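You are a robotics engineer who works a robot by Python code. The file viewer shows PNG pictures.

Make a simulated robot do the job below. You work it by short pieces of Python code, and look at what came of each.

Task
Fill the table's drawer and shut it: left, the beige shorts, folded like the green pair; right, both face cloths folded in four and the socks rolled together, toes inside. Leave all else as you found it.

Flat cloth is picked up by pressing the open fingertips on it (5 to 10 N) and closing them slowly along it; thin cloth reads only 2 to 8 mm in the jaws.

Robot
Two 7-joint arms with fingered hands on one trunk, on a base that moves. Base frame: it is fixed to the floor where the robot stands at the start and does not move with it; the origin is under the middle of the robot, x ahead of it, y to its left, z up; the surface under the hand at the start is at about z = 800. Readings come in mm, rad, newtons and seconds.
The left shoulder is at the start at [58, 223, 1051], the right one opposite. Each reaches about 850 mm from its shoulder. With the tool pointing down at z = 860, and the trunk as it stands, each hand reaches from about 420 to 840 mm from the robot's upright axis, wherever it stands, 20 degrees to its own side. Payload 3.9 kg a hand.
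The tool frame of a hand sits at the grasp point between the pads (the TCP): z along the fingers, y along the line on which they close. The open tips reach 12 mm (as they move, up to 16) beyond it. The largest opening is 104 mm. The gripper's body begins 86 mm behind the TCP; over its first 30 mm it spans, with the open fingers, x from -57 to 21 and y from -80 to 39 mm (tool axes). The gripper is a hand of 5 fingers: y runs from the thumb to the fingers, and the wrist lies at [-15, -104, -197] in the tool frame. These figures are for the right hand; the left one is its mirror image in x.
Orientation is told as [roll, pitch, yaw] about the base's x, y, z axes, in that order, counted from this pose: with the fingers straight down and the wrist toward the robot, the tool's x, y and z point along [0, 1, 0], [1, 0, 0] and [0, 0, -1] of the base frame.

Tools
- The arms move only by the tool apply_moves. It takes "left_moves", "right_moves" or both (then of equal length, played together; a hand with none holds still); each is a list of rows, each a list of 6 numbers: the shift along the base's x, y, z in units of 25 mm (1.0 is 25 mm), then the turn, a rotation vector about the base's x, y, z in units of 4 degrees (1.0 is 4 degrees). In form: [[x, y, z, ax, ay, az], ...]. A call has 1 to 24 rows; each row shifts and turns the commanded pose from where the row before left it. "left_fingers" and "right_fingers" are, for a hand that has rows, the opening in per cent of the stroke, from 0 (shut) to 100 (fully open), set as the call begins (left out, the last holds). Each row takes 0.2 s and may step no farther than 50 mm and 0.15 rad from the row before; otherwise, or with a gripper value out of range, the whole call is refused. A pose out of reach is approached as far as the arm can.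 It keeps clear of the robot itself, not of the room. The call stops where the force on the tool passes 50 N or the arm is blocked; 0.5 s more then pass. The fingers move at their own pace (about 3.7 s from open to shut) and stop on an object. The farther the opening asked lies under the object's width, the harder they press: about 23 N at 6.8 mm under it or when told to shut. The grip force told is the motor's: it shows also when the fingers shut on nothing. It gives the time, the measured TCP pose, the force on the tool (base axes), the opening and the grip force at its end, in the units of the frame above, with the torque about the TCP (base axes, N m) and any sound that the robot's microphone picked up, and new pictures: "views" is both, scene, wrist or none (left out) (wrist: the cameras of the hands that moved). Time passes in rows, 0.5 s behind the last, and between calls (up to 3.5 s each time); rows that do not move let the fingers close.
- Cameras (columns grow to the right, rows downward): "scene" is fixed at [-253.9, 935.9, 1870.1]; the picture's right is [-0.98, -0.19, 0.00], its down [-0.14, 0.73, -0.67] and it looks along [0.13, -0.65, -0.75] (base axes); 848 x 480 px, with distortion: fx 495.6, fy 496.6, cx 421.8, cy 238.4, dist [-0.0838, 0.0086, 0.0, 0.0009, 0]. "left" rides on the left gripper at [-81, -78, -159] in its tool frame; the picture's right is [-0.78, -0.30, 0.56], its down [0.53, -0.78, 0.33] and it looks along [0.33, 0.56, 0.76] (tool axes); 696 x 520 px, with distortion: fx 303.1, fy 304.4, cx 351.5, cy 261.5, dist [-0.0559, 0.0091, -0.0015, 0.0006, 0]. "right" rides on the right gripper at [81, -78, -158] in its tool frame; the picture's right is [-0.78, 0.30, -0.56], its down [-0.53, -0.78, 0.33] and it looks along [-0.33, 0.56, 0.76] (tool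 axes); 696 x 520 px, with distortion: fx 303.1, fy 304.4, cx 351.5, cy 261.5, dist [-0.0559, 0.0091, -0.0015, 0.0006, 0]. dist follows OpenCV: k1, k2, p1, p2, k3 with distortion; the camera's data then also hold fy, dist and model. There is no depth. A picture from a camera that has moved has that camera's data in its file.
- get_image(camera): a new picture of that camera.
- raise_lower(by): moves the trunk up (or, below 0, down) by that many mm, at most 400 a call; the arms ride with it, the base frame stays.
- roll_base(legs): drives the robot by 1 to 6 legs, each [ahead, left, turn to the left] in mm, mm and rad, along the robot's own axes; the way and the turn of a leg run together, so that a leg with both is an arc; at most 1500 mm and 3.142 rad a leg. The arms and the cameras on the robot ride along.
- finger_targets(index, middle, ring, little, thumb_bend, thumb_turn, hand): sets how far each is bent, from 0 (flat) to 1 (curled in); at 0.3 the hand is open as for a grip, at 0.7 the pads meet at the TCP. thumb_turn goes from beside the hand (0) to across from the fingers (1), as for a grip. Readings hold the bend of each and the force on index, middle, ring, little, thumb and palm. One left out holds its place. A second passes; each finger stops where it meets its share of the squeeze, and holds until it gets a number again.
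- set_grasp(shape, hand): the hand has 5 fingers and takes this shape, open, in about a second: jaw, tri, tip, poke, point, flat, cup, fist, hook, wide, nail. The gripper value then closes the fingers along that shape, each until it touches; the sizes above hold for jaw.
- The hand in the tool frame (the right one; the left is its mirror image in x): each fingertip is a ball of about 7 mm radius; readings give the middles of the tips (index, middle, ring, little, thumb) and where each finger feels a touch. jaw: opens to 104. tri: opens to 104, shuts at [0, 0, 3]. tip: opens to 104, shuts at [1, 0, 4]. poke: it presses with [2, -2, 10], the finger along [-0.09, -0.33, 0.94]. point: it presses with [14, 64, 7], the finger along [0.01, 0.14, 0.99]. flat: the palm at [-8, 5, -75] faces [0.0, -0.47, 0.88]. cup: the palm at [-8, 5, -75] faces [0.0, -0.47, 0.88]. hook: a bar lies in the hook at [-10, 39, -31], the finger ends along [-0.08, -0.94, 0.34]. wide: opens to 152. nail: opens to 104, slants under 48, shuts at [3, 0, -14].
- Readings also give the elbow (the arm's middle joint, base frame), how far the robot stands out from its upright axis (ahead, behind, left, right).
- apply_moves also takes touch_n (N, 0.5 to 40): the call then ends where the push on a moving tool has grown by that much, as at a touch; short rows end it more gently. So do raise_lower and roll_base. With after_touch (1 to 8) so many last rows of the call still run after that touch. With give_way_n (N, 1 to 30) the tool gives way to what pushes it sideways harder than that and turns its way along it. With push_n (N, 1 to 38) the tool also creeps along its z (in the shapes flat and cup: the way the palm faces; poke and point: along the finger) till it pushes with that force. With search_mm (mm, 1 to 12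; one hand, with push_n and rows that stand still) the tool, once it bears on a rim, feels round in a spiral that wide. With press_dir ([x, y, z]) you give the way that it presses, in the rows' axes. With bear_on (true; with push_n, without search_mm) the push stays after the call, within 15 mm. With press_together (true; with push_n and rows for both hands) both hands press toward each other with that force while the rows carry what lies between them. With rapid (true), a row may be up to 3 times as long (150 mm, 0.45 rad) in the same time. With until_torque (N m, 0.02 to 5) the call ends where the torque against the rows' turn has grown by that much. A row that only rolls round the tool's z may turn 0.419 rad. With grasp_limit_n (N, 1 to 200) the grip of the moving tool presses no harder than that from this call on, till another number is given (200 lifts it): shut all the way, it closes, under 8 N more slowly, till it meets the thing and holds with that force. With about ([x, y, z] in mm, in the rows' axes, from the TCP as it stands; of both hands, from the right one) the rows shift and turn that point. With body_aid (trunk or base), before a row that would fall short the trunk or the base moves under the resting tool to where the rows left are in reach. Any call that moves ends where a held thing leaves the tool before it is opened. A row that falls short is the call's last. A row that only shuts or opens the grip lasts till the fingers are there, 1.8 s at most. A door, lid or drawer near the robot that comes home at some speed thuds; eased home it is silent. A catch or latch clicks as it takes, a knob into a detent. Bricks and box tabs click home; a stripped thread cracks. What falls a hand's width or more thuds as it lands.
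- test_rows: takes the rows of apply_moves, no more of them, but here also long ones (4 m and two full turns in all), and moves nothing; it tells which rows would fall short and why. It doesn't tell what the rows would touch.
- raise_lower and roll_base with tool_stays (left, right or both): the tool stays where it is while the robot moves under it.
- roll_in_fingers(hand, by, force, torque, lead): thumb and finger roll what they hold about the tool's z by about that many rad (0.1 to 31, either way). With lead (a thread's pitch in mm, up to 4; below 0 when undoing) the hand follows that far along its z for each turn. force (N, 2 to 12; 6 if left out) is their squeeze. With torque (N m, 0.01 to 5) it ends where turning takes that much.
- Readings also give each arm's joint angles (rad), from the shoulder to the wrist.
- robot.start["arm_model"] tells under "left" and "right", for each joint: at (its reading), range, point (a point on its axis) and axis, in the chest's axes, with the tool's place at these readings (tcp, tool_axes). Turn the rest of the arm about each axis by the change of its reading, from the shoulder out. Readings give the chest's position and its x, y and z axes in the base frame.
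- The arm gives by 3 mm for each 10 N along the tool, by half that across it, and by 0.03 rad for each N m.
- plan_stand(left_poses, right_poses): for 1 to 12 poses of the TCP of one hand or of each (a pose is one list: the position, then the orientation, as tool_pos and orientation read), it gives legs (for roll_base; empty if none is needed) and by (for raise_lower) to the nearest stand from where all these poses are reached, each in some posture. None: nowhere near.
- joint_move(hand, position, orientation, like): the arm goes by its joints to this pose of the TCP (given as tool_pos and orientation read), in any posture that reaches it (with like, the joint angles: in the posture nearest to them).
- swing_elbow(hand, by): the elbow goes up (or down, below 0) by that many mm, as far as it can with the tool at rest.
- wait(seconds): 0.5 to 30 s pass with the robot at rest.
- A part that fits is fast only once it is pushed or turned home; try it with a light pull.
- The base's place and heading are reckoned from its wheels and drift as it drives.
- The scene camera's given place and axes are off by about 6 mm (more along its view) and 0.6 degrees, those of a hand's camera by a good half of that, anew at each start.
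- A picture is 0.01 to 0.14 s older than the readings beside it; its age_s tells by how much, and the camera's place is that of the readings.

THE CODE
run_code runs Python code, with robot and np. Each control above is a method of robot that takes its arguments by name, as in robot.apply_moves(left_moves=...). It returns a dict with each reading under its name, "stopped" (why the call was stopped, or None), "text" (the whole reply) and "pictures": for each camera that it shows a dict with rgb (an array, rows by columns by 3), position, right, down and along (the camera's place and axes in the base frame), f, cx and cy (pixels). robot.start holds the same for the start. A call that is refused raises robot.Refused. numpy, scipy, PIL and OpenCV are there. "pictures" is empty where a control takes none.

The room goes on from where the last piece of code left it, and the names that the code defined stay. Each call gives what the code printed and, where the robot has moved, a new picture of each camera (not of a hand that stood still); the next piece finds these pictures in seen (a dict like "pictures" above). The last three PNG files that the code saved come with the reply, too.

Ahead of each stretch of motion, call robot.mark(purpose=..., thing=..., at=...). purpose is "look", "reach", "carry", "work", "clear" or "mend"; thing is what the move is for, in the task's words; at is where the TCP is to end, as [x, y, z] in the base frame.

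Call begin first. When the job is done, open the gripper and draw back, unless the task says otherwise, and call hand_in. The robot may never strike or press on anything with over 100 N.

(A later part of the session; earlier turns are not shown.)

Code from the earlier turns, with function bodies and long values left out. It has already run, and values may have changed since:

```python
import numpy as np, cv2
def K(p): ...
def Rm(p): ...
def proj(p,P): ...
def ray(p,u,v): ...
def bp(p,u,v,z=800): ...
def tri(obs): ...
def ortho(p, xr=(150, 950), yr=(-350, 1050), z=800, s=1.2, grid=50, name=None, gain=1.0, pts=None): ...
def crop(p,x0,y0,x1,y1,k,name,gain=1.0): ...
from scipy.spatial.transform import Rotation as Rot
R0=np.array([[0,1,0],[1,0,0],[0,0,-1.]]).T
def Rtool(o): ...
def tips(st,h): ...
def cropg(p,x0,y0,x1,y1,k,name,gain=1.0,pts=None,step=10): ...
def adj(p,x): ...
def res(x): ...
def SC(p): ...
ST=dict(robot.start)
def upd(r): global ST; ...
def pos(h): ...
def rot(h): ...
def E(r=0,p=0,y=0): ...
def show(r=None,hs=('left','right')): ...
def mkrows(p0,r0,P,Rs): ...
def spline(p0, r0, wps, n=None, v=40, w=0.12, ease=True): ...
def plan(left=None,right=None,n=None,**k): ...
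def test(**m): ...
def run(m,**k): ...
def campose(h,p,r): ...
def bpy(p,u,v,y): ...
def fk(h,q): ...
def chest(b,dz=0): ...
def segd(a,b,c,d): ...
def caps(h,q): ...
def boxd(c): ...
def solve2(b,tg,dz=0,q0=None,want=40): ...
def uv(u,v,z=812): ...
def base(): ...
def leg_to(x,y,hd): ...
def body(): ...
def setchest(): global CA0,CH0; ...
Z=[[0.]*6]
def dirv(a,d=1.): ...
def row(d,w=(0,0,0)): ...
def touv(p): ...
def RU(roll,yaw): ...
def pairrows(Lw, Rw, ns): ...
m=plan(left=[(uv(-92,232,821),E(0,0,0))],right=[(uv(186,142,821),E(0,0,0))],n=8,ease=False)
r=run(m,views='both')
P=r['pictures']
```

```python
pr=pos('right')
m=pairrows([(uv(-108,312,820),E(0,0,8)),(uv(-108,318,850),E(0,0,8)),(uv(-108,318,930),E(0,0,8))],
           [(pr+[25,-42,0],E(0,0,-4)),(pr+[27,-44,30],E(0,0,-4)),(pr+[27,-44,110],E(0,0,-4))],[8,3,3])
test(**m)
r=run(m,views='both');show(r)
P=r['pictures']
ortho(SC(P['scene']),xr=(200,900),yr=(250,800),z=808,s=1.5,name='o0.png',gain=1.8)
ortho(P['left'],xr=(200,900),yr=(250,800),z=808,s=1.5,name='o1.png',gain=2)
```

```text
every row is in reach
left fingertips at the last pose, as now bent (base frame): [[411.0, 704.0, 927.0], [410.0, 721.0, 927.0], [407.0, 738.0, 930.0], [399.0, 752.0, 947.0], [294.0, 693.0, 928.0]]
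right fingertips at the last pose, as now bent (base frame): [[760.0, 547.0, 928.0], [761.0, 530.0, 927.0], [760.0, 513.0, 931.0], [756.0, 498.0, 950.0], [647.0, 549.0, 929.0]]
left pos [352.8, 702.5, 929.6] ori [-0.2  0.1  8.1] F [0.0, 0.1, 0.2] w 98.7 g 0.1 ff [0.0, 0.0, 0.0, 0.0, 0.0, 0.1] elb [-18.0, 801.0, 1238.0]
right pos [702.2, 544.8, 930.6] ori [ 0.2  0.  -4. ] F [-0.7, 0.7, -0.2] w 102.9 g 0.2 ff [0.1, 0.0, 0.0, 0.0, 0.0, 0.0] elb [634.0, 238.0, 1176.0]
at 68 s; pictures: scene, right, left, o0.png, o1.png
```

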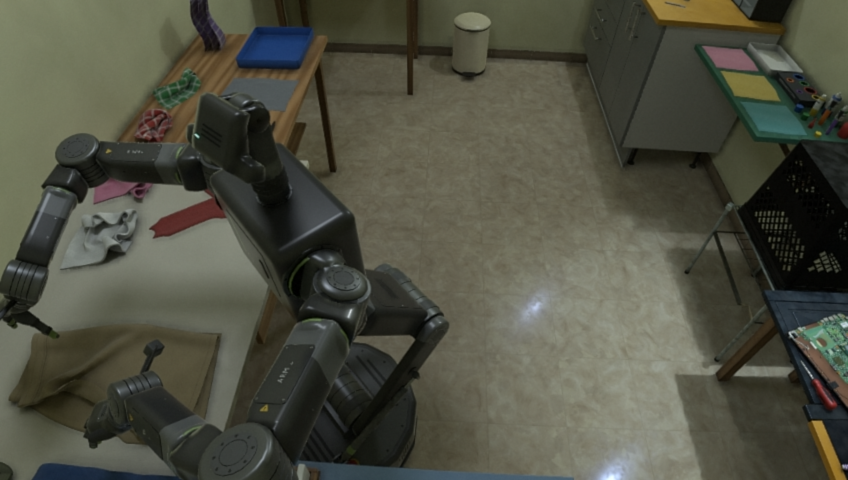

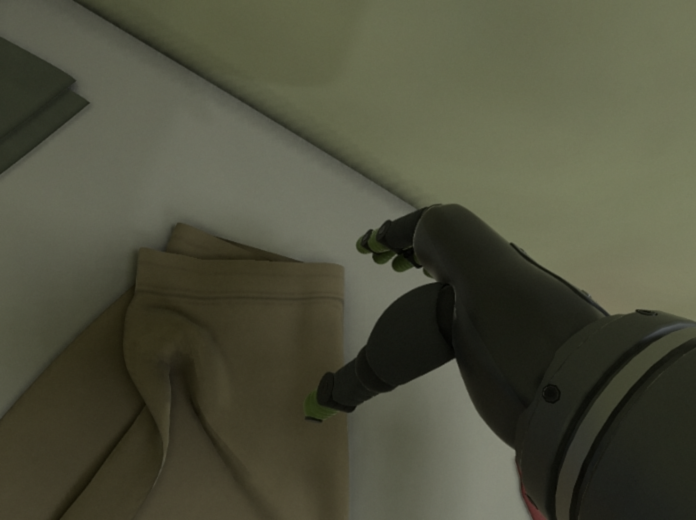

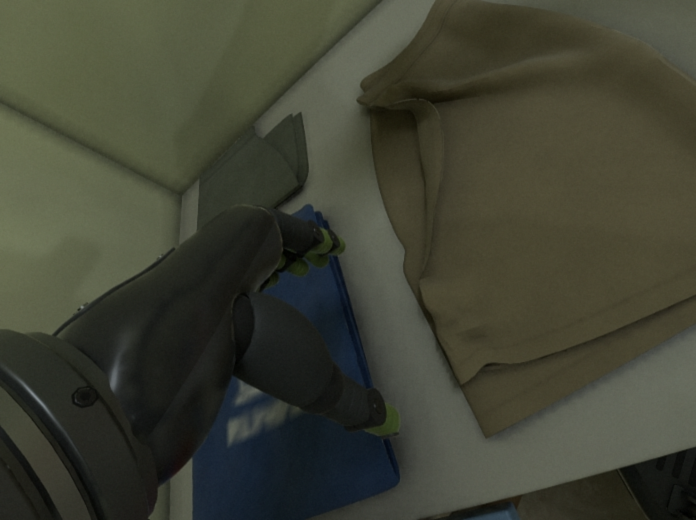

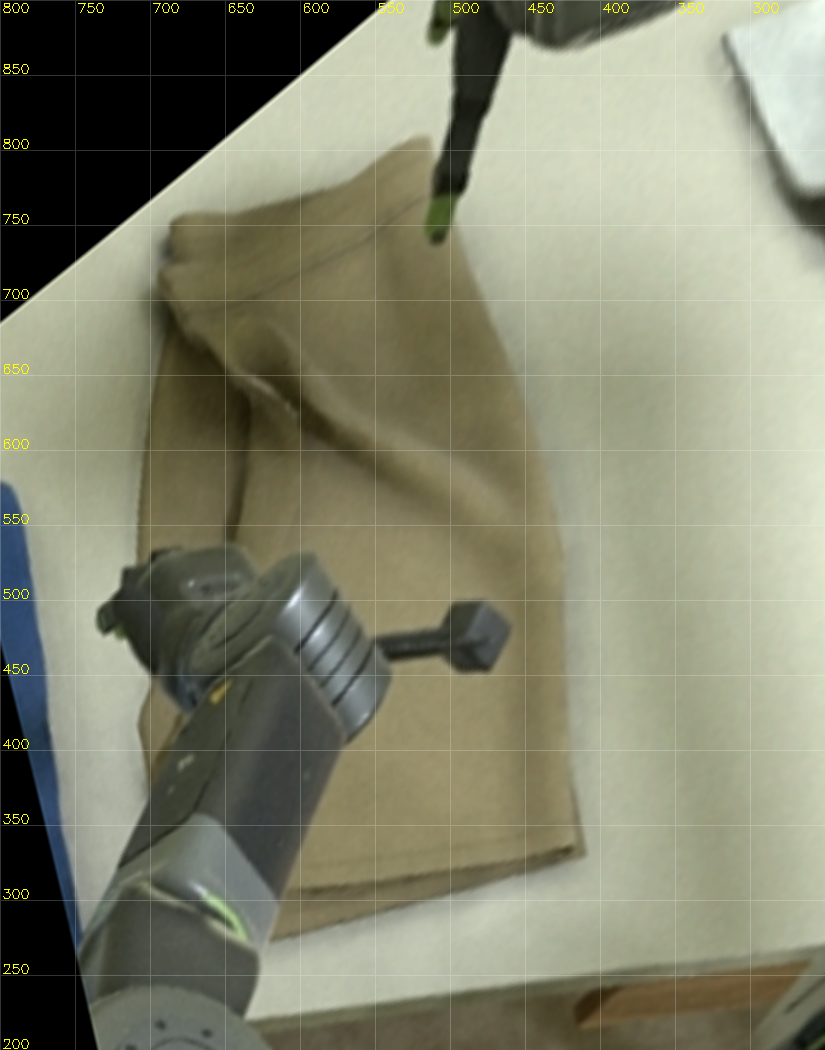

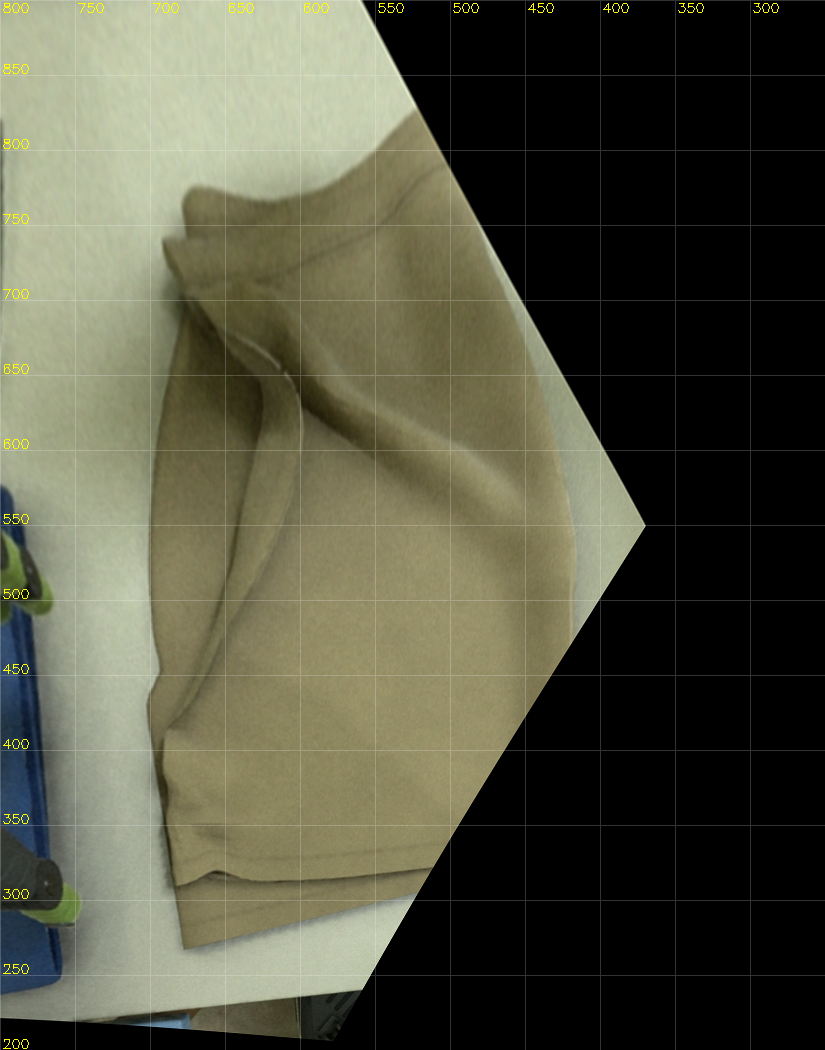

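```python
robot.mark(purpose="work",thing="the beige shorts",at=[305,652,817])
m=pairrows([((348,656,850),E(0,0,5)),((348,656,817.5),E(0,0,5))],[((702,645,860),E(0,0,10)),((702,652,818),E(0,0,10))],[8,4])
test(**m)
r=run(m,left_fingers=30,right_fingers=30);show(r)
m=plan(left=[((305,650,817.5),E(0,0,5))],right=[((742,648,818),E(0,0,5))],n=7,ease=False)
r=run(m,views='both');show(r)
P=r['pictures']
ortho(SC(P['scene']),xr=(200,900),yr=(250,800),z=808,s=1.5,name='o0.png',gain=1.8)
```

```text
every row is in reach
left fingertips at the last pose, as now bent (base frame): [[406.0, 654.0, 815.0], [406.0, 671.0, 814.0], [404.0, 688.0, 818.0], [397.0, 703.0, 835.0], [289.0, 650.0, 815.0]]
right fingertips at the last pose, as now bent (base frame): [[758.0, 668.0, 815.0], [763.0, 651.0, 814.0], [766.0, 636.0, 818.0], [766.0, 619.0, 837.0], [644.0, 643.0, 816.0]]
left pos [348.0, 655.5, 817.2] ori [-0.1  0.1  5. ] F [-0.4, 0.3, 2.0] w 30.7 g 0.1 ff [0.0, 0.0, 0.0, 0.0, 0.1, 0.0] elb [14.0, 808.0, 1151.0]
right pos [702.6, 652.3, 818.6] ori [ 0.  -0.3 10. ] F [-1.0, 0.9, 1.3] w 30.5 g 0.1 ff [0.0, 0.0, 0.0, 0.1, 0.0, 0.0] elb [603.0, 332.0, 1117.0]
left pos [305.7, 649.7, 817.5] ori [-0.1  0.   5. ] F [0.8, -0.1, 0.7] w 31.8 g 0.0 ff [0.1, 0.0, 0.0, 0.0, 0.1, 0.0] elb [-24.0, 811.0, 1149.0]
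right pos [741.8, 648.0, 817.7] ori [0.1 0.3 5. ] F [-1.6, 0.2, 1.0] w 30.9 g 0.1 ff [0.0, 0.0, 0.1, 0.0, 0.0, 0.0] elb [600.0, 338.0, 1113.0]
at 74 s; pictures: scene, right, left, o0.png
```

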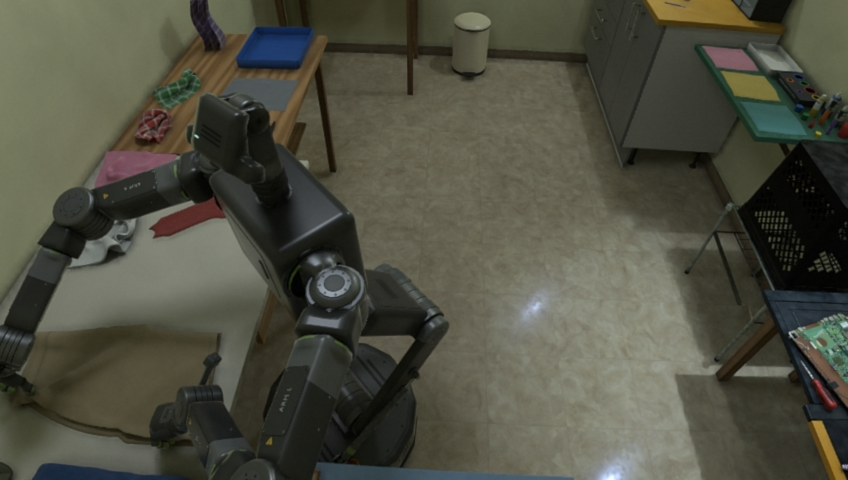

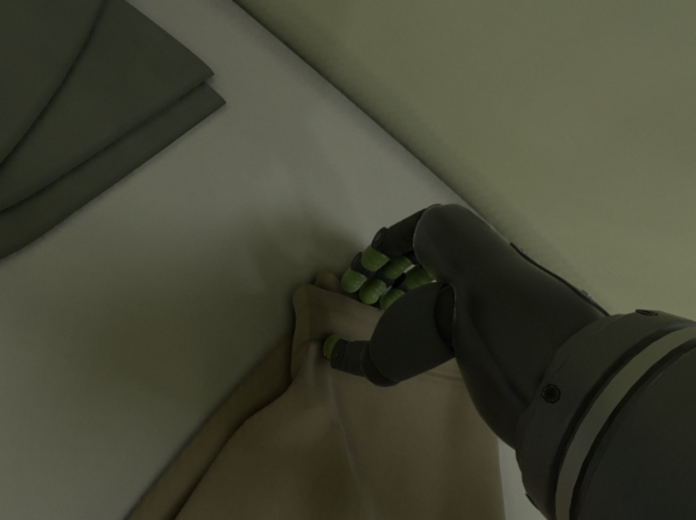

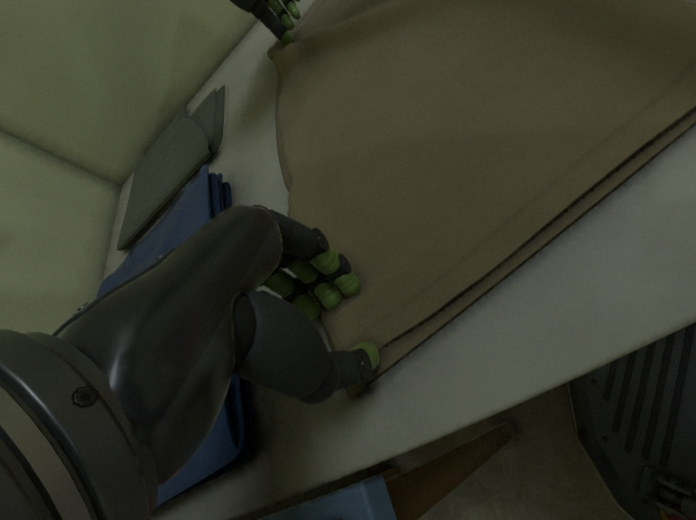

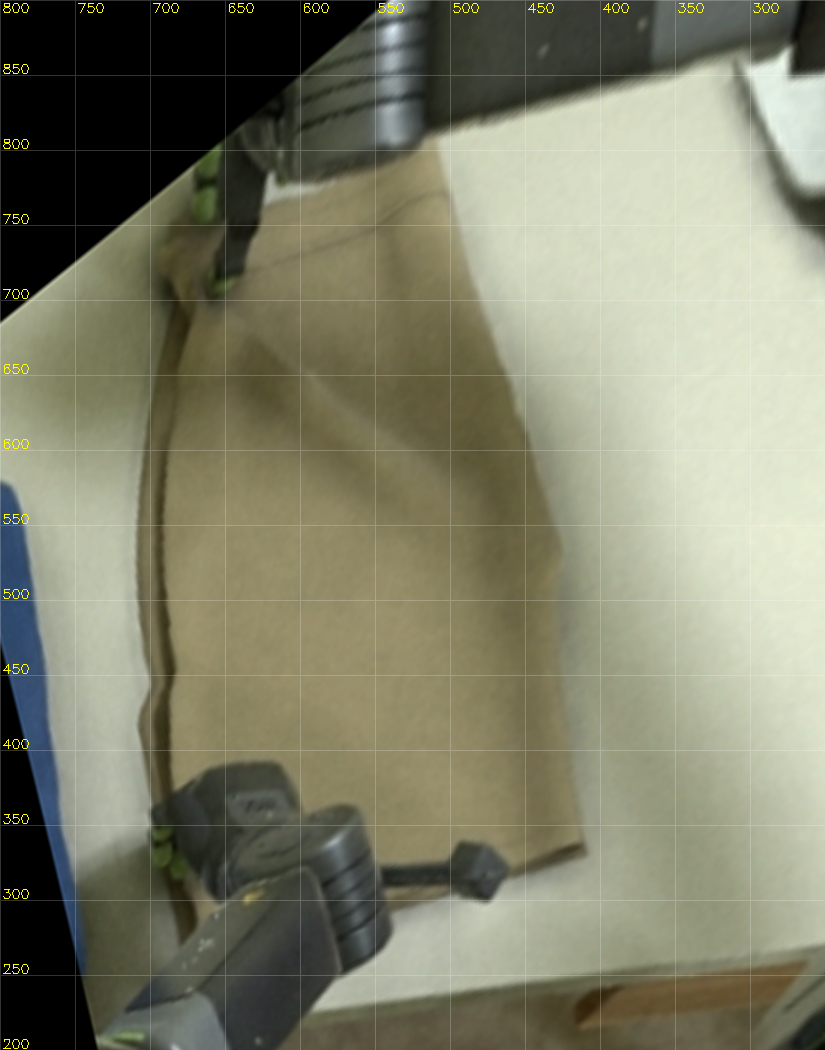

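```python
robot.mark(purpose="reach",thing="the beige shorts",at=[752,665,815])
m=pairrows([((306,650,845),None),((380,650,910),E(0,0,4)),((500,665,930),E(-10,0,4))],
           [((742,647,845),None),((755,600,900),E(3,0,15)),((770,520,915),E(10,0,24))],[2,4,5])
test(**m)
r=run(m,left_fingers=55,right_fingers=55);show(r)
r=upd(robot.roll_base(legs=[leg_to(130,335,22)],tool_stays='both'));show(r);body()
P=r['pictures'];print(P.keys())
```

```text
every row is in reach
left fingertips at the last pose, as now bent (base frame): [[523.0, 660.0, 927.0], [522.0, 677.0, 924.0], [521.0, 694.0, 925.0], [522.0, 710.0, 935.0], [477.0, 663.0, 927.0]]
right fingertips at the last pose, as now bent (base frame): [[788.0, 535.0, 912.0], [795.0, 520.0, 909.0], [802.0, 505.0, 910.0], [811.0, 489.0, 919.0], [748.0, 510.0, 912.0]]
left pos [500.2, 664.8, 930.0] ori [-9.5 -0.2  3.8] F [0.1, 0.2, 0.5] w 56.6 g 0.0 ff [0.1, 0.0, 0.0, 0.1, 0.0, 0.1] elb [108.0, 776.0, 1209.0]
right pos [769.7, 519.8, 914.9] ori [10.  0. 24.] F [-0.9, 0.9, 0.5] w 54.9 g 0.1 ff [0.0, 0.0, 0.0, 0.0, 0.0, 0.0] elb [633.0, 140.0, 1161.0]
left pos [497.5, 668.0, 929.9] ori [-9.7 -0.4  4.3] F [0.0, -0.1, 0.5] w 56.6 g 0.1 ff [0.1, 0.1, 0.0, 0.0, 0.0, 0.0] elb [142.0, 860.0, 1214.0]
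right pos [768.7, 524.9, 914.8] ori [ 9.8  0.  24.2] F [0.0, 0.4, 0.7] w 54.9 g 0.0 ff [0.0, 0.0, 0.0, 0.1, 0.0, 0.0] elb [561.0, 166.0, 1147.0]
base [127.8, 327.5, 0.391] chest [113.5, 326.6, 1161.2] [[0.9226, 0.3823, -0.0514], [-0.3828, 0.9238, -0.0008], [0.0471, 0.0204, 0.9987]] travel [-276.0, 115.0] out [740.0, 380.0, 560.0, 390.0]
dict_keys(['scene'])
at 81 s; pictures: scene, right, left
```

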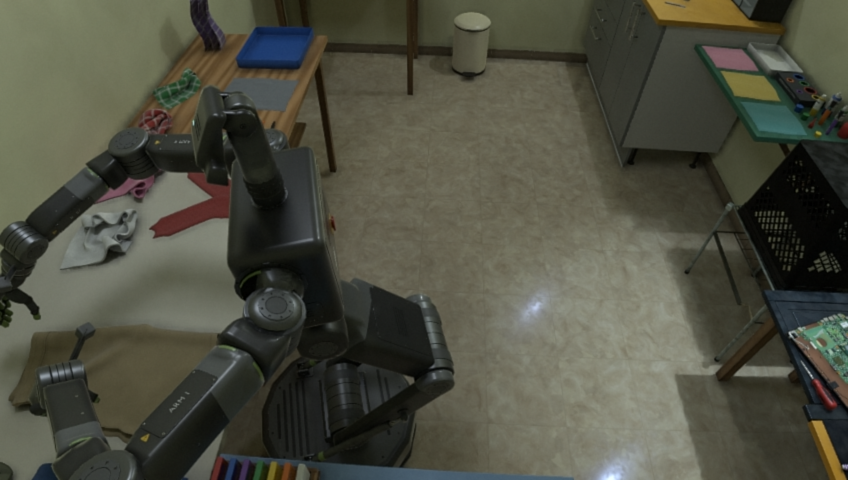

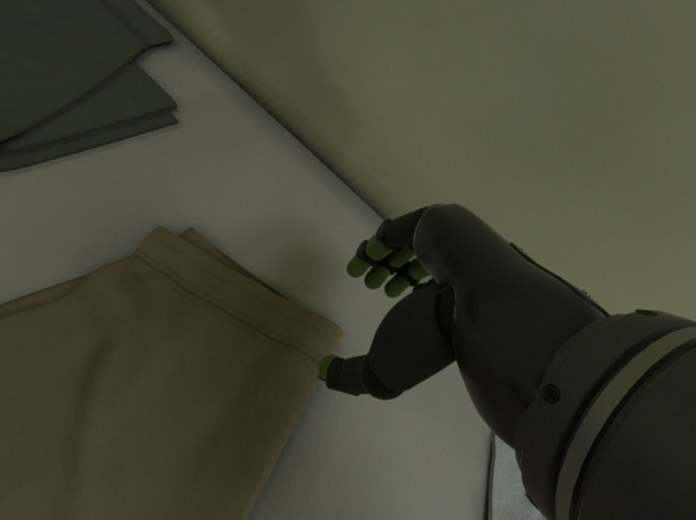

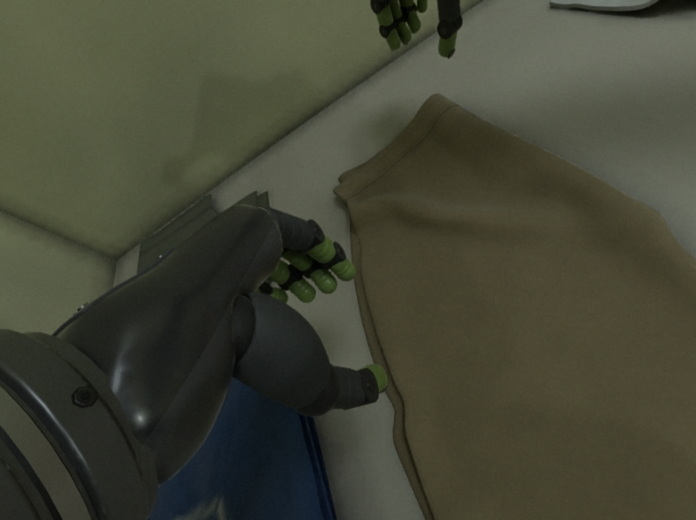

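```python
P=dict(seen)
ortho(SC(P['scene']),xr=(200,900),yr=(250,800),z=808,s=1.5,name='o0.png',gain=1.8)
ortho(P['left'],xr=(450,900),yr=(350,800),z=810,s=2,name='o1.png',gain=2)
ortho(P['right'],xr=(450,900),yr=(350,800),z=810,s=2,name='o2.png',gain=2)
```

```text
at 81 s; pictures: o0.png, o1.png, o2.png
```

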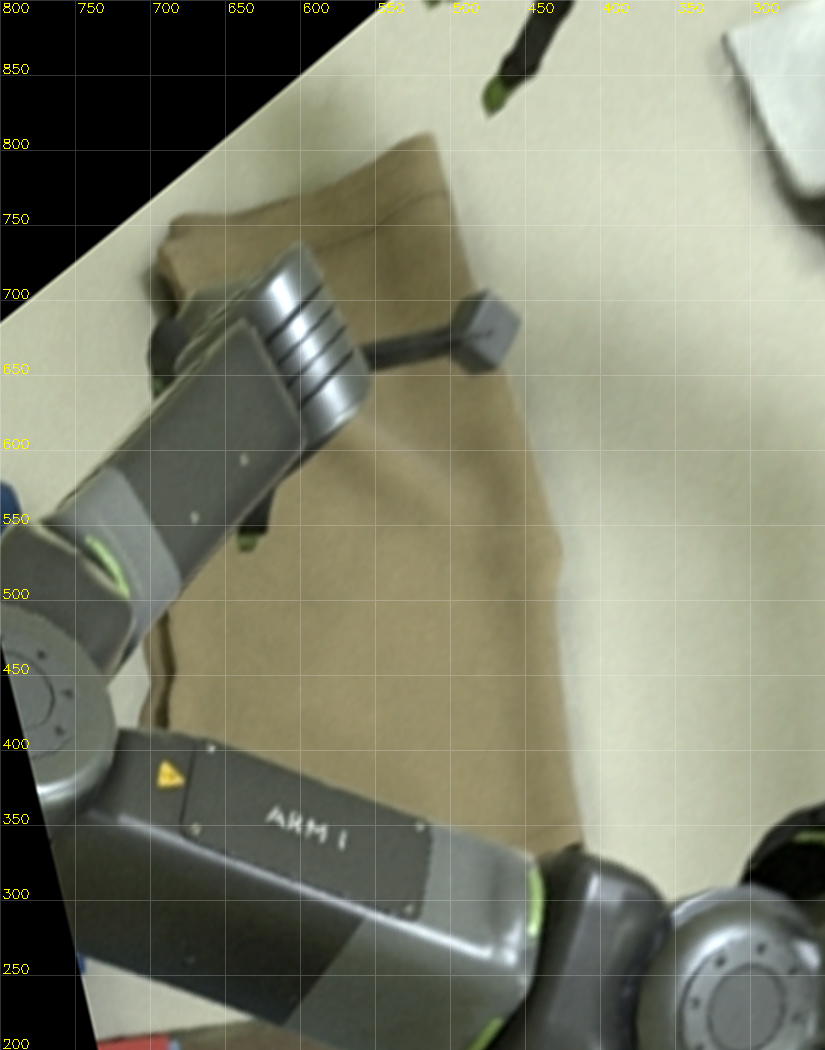

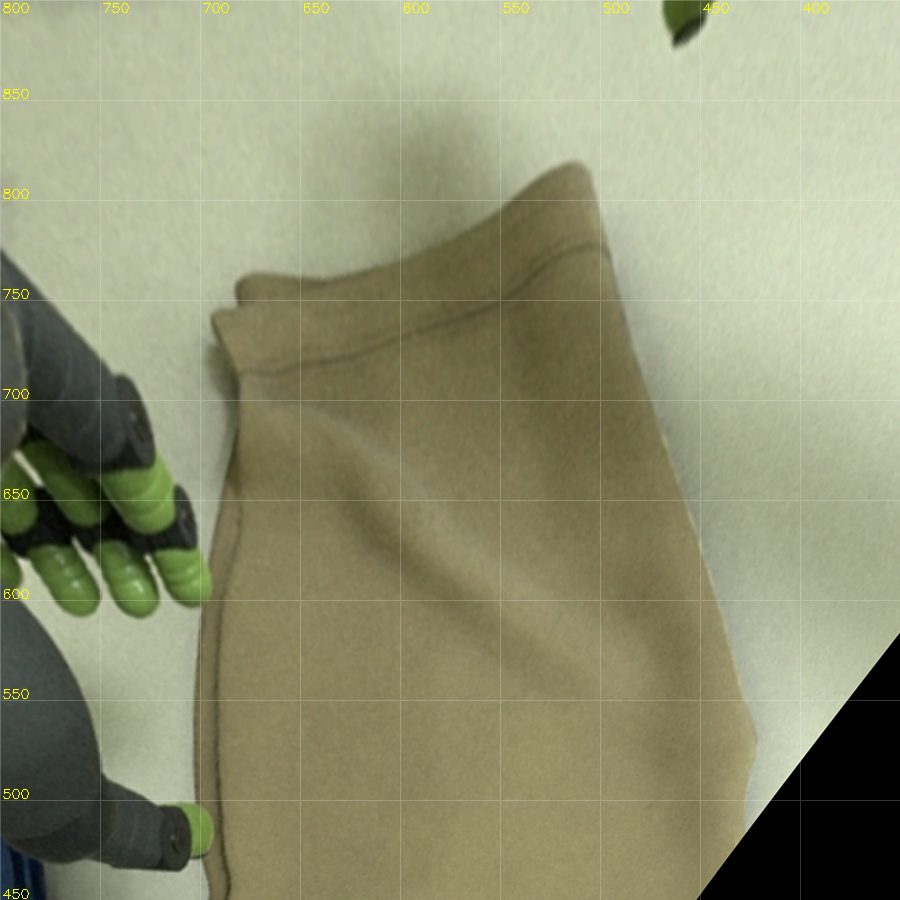

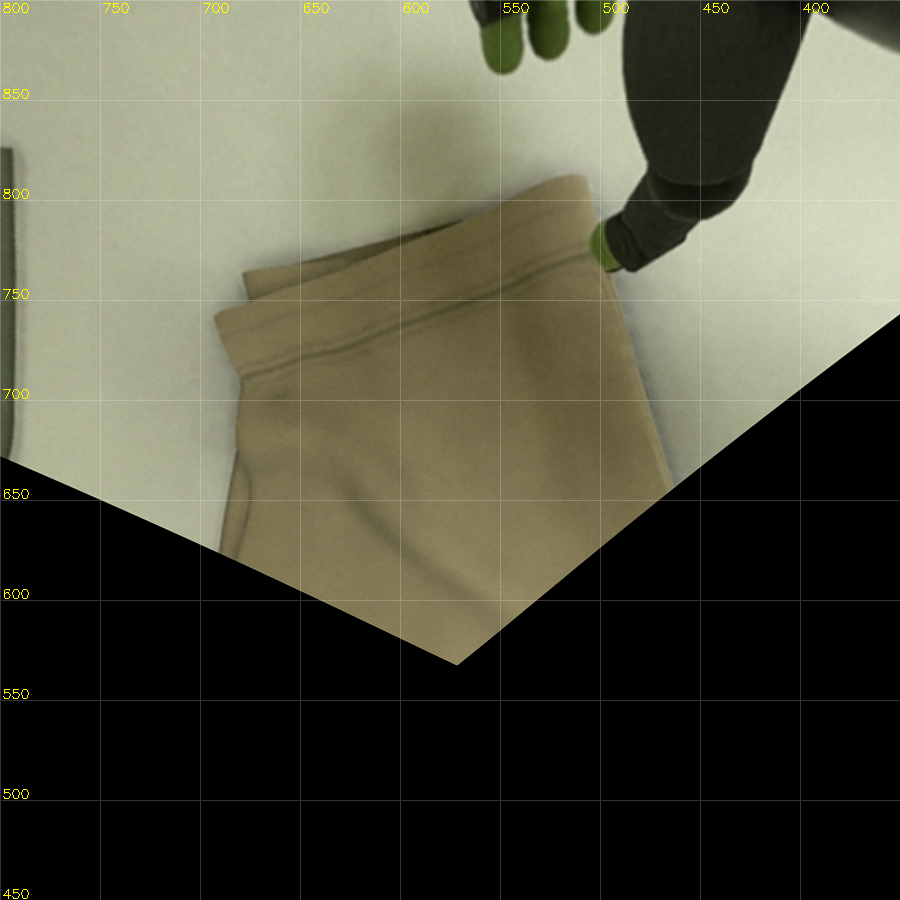

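```python
RL=E(-16,-3,9);RR=E(16,-3,25)
def tipat(h,p,r): return np.array(p)+np.array(ST[h+'_fingertips'])@(r.as_matrix()@R0).T
print(tipat('left',(746,647,816),RL).round(1),tipat('right',(781,521,816),RR).round(1))
m=pairrows([((690,652,895),RL),((746,647,850),RL),((746,647,828),RL)],[((779,519,885),RR),((781,521,850),RR),((781,521,828),RR)],[6,3,2])
test(**m)
r=run(m,views='wrist');show(r)
P=r['pictures']
T=np.r_[tips(ST,'left'),tips(ST,'right')]
ortho(P['left'],xr=(600,900),yr=(430,780),z=810,s=2.5,name='o1.png',gain=2,pts=T)
ortho(P['right'],xr=(600,900),yr=(430,780),z=810,s=2.5,name='o2.png',gain=2,pts=T)
```

```text
[[782.5 646.1 815.8]
 [780.2 661.8 810.3]
 [777.5 679.3 810.3]
 [776.6 697.2 817.6]
 [709.7 640.3 811.2]] [[809.  541.7 815.4]
 [817.2 527.5 811.1]
 [825.4 513.  811.1]
 [834.1 496.1 817.8]
 [747.6 505.5 812. ]]
every row is in reach
left fingertips at the last pose, as now bent (base frame): [[783.0, 645.0, 828.0], [780.0, 661.0, 823.0], [778.0, 678.0, 823.0], [776.0, 696.0, 830.0], [710.0, 639.0, 824.0]]
right fingertips at the last pose, as now bent (base frame): [[810.0, 541.0, 828.0], [817.0, 526.0, 823.0], [825.0, 512.0, 823.0], [834.0, 496.0, 830.0], [747.0, 505.0, 823.0]]
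left pos [746.5, 646.2, 827.9] ori [-16.1  -3.1   8.8] F [0.2, 0.0, 0.1] w 56.6 g 0.0 ff [0.1, 0.0, 0.0, 0.0, 0.0, 0.0] elb [334.0, 723.0, 1106.0]
right pos [781.4, 520.4, 828.1] ori [16.1 -2.9 25.1] F [-0.3, 0.5, 0.6] w 54.9 g 0.1 ff [0.1, 0.1, 0.1, 0.0, 0.1, 0.0] elb [554.0, 159.0, 1091.0]
at 84 s; pictures: scene, right, left, o1.png, o2.png
```

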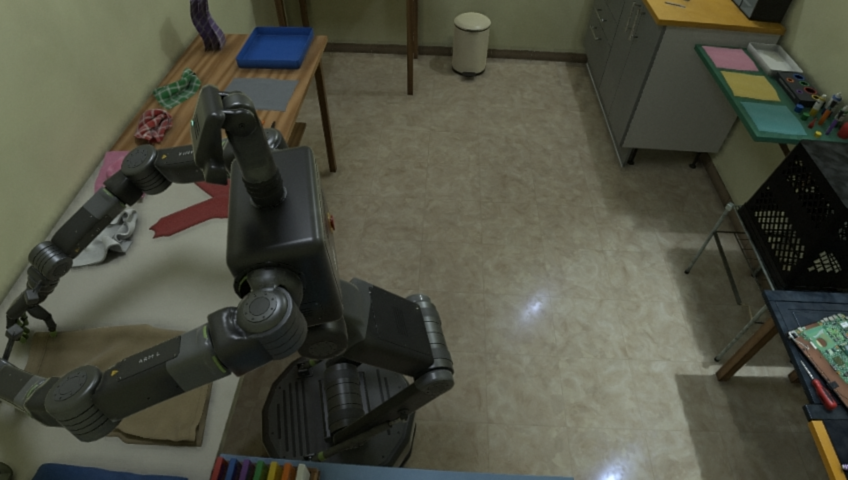

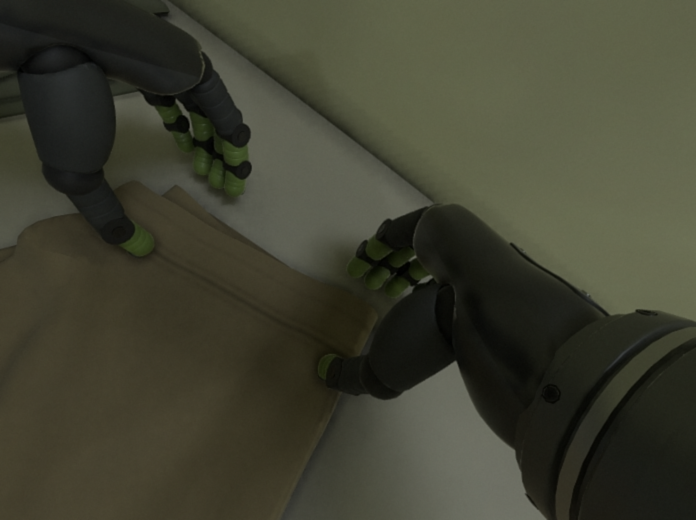

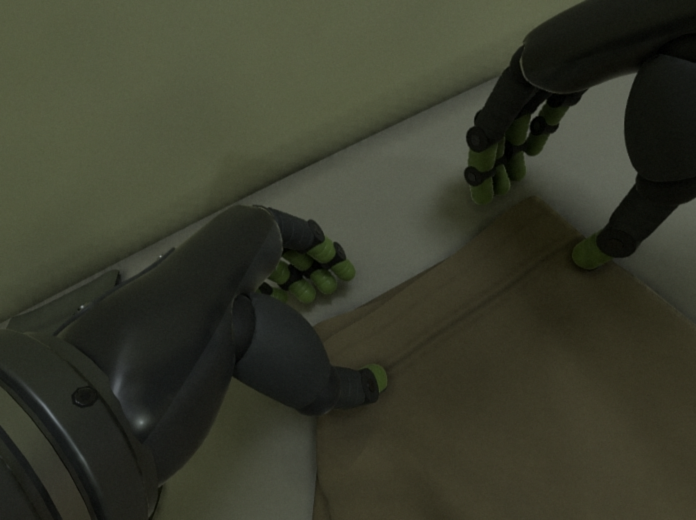

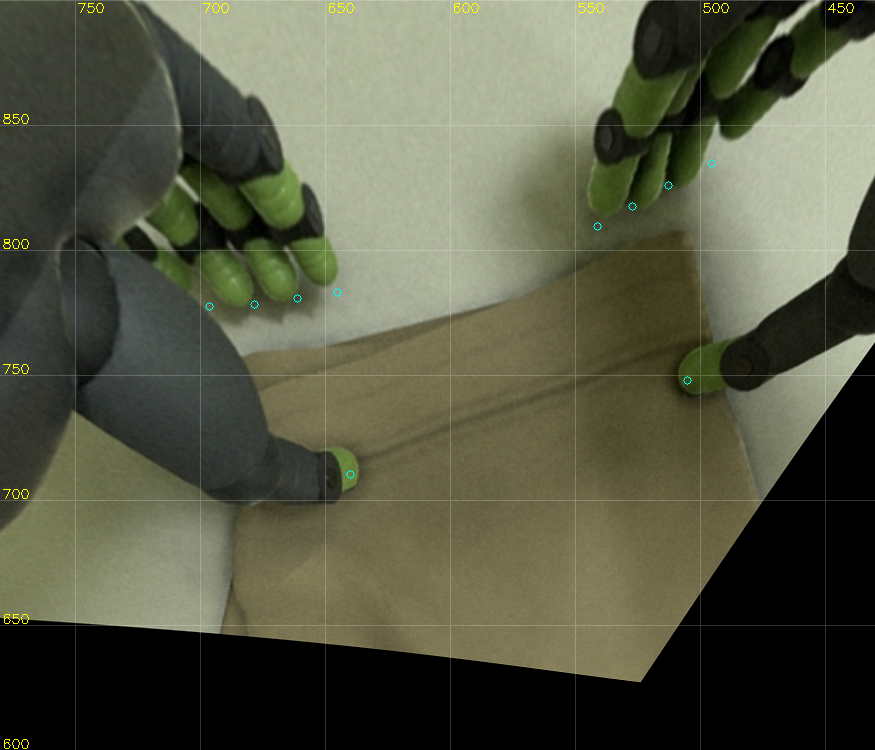

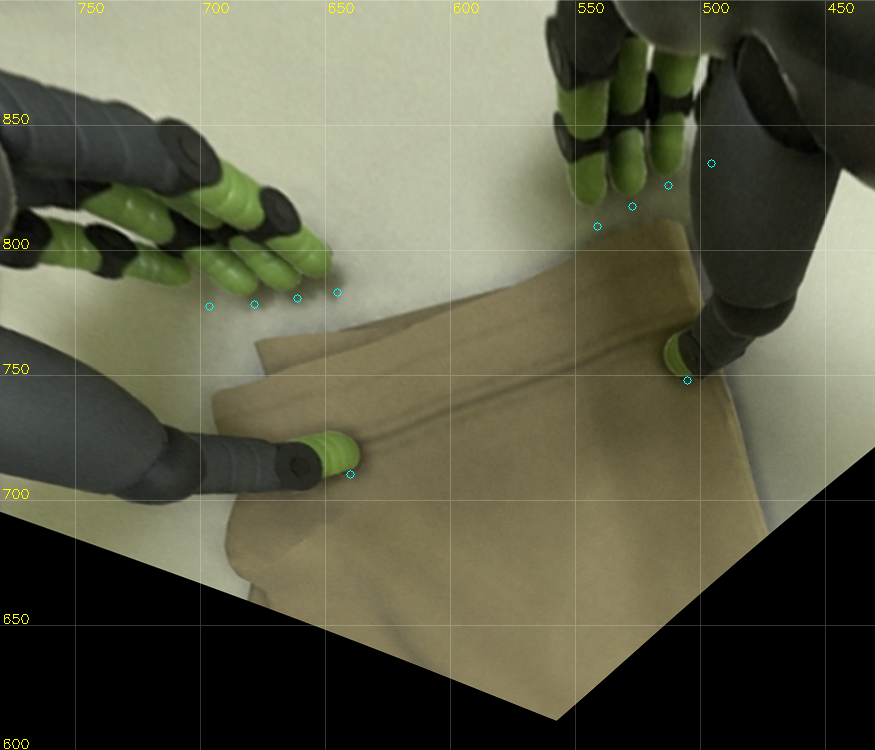

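```python
r=upd(robot.apply_moves(left_moves=[row((-1,0,-4))]*2+Z*4,right_moves=[row((0,2.5,-4))]*2+Z*4,push_n=7,press_dir=[0,0,-1]));show(r)
robot.mark(purpose="work",thing="the beige shorts",at=[728,643,813])
L=Z+[row(dirv(12,-2))]*9+Z*4; Rr=Z+[row(dirv(20,-2))]*9+Z*4
r=upd(robot.apply_moves(left_moves=L,right_moves=Rr,left_fingers=0,right_fingers=0,push_n=7,press_dir=[0,0,-1],views='wrist'));show(r)
print(ST['left_fingertips'],ST['right_fingertips'])
P=r['pictures']
crop(P['left'],250,120,690,440,2.5,'c0.png',2.2);crop(P['right'],10,120,450,440,2.5,'c1.png',2.2)
```

```text
left pos [744.4, 646.2, 817.0] ori [-16.2  -2.9   8.8] F [0.3, 0.5, 7.7] w 57.3 g 0.1 ff [0.1, 0.0, 0.0, 0.0, 0.0, 0.0] elb [334.0, 720.0, 1097.0]
right pos [781.0, 524.7, 817.0] ori [16.2 -2.7 25.1] F [-0.2, -0.3, 4.9] w 56.1 g 0.0 ff [0.0, 0.0, 0.1, 0.0, 0.0, 0.0] elb [552.0, 167.0, 1085.0]
left pos [727.2, 641.0, 817.1] ori [-16.3  -3.5   8.7] F [1.8, -1.6, 6.4] w 0.0 g 23.3 ff [0.1, 0.1, 0.0, 0.0, 0.0, 0.1] elb [324.0, 739.0, 1109.0]
right pos [763.5, 521.2, 817.0] ori [16.4 -3.2 25.3] F [0.3, 3.7, 7.2] w 0.0 g 22.8 ff [0.0, 0.0, 0.0, 0.0, 0.1, 0.0] elb [553.0, 152.0, 1085.0]
[[-7.3, 3.1, 4.2], [13.4, -0.7, 4.0], [28.1, 2.3, 0.1], [42.5, 1.9, -12.0], [-1.9, -14.1, 1.3]] [[7.1, 3.7, 4.1], [-12.5, 0.2, 4.1], [-27.0, -2.3, -0.5], [-43.3, 2.3, -11.9], [2.2, -10.3, 1.6]]
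at 90 s; pictures: scene, right, left, c0.png, c1.png
```

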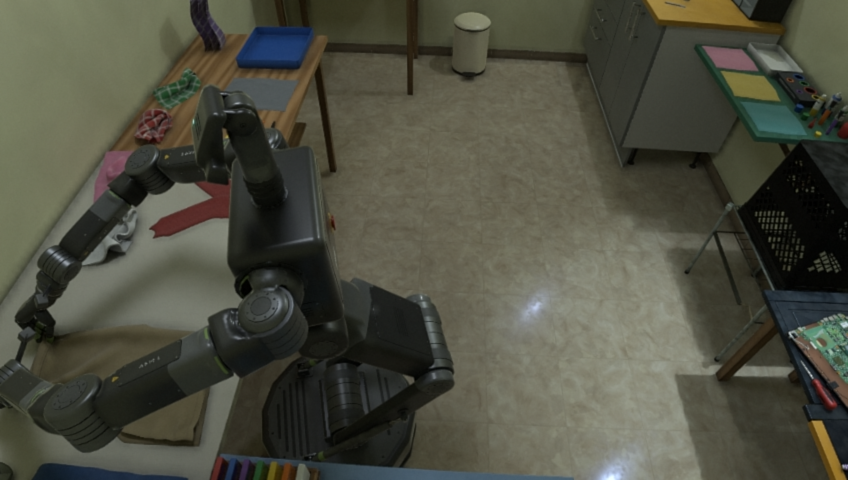

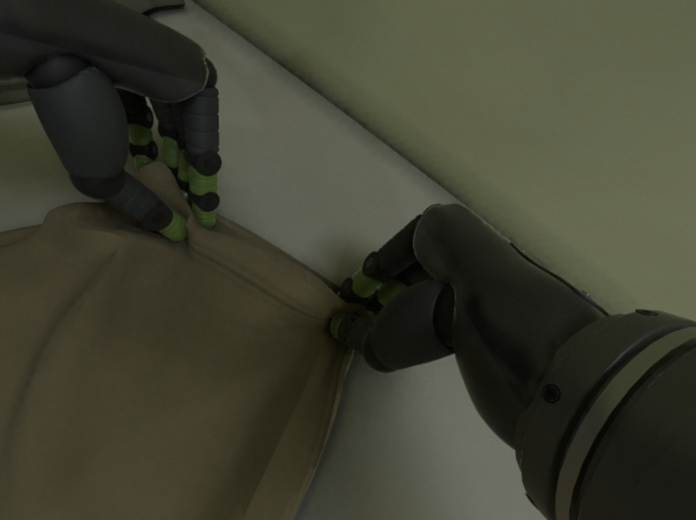

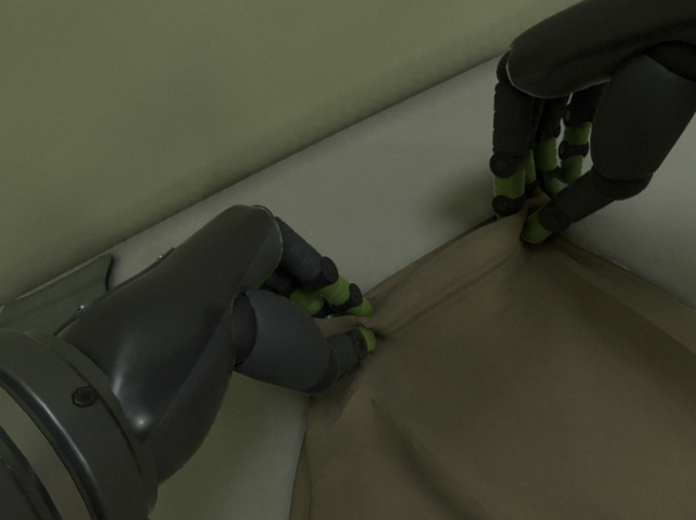

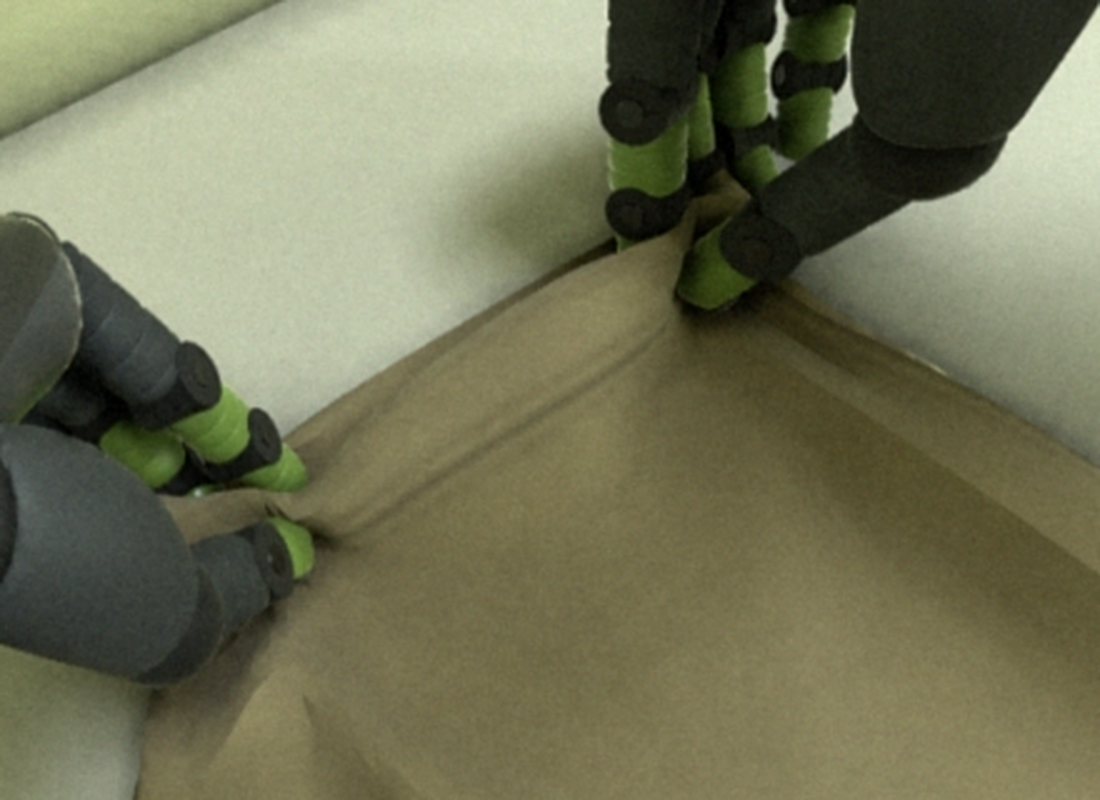

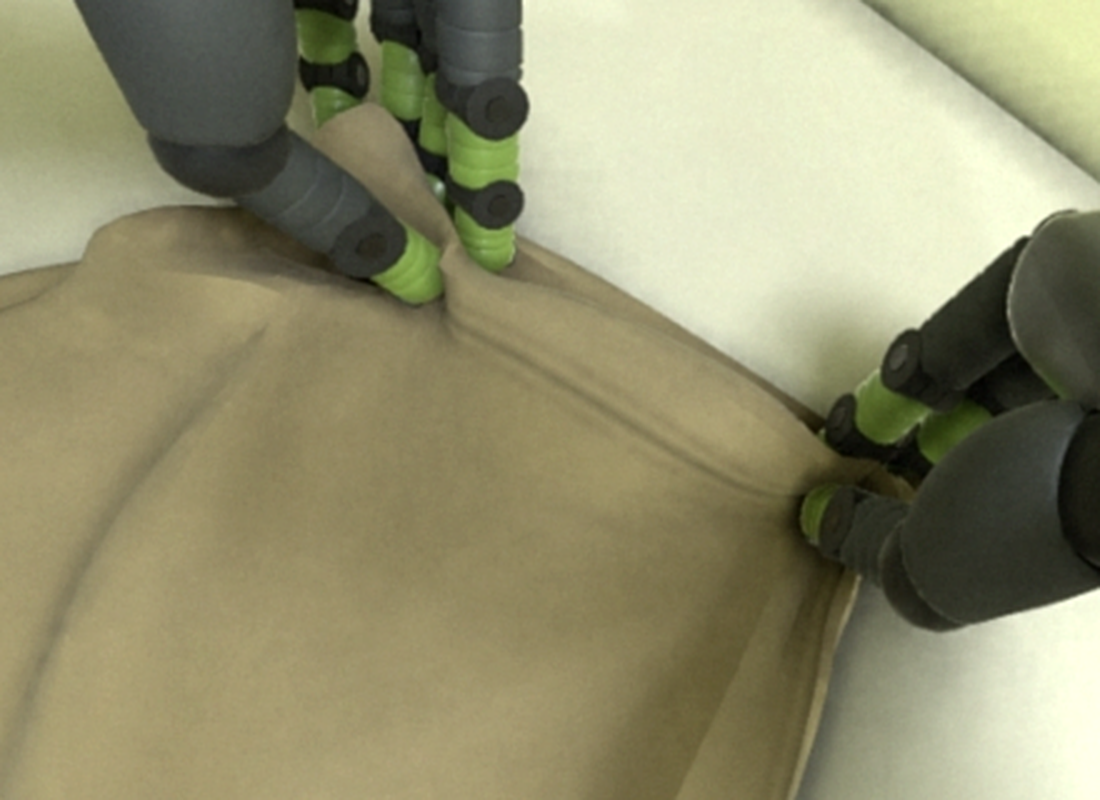

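```python
Cc=np.array([525,428.]);ang=np.radians(15);U=np.array([np.cos(ang),np.sin(ang)]);Vv=np.array([-np.sin(ang),np.cos(ang)])
print(touv(pos('left')),touv(pos('right')))
def RV(pitch,r): return Rot.from_rotvec(np.r_[Vv,0]*np.radians(pitch))*r
GL=touv(pos('left'));GR=touv(pos('right'))
robot.mark(purpose="work",thing="the beige shorts",at=list(map(float,uv(190,GL[1],915))))
m=pairrows([(uv(GL[0]-8,GL[1],840),RL),(uv(GL[0]-60,GL[1],915),RL)],[(uv(GR[0]-8,GR[1],840),RR),(uv(GR[0]-60,GR[1],915),RR)],[3,5])
r=run(m,views='both');show(r)
P=r['pictures']
crop(P['left'],250,120,690,520,2.2,'c0.png',2.2);crop(P['right'],10,120,450,520,2.2,'c1.png',2.2);crop(P['scene'],0,280,240,460,5,'c2.png',2.0)
```

```text
[250. 153.] [254.  28.]
left pos [667.8, 626.2, 909.1] ori [-15.6  -2.6   9.2] F [1.3, -2.8, -0.4] w 0.0 g 23.2 ff [0.0, 0.0, 0.0, 0.1, 0.0, 0.1] elb [282.0, 789.0, 1192.0]
right pos [705.6, 503.3, 909.7] ori [15.9 -3.  24.8] F [-1.0, 3.4, -0.1] w 0.0 g 22.9 ff [0.1, 0.0, 0.1, 0.0, 0.0, 0.0] elb [559.0, 100.0, 1133.0]
at 92 s; pictures: scene, right, left, c0.png, c1.png, c2.png
```

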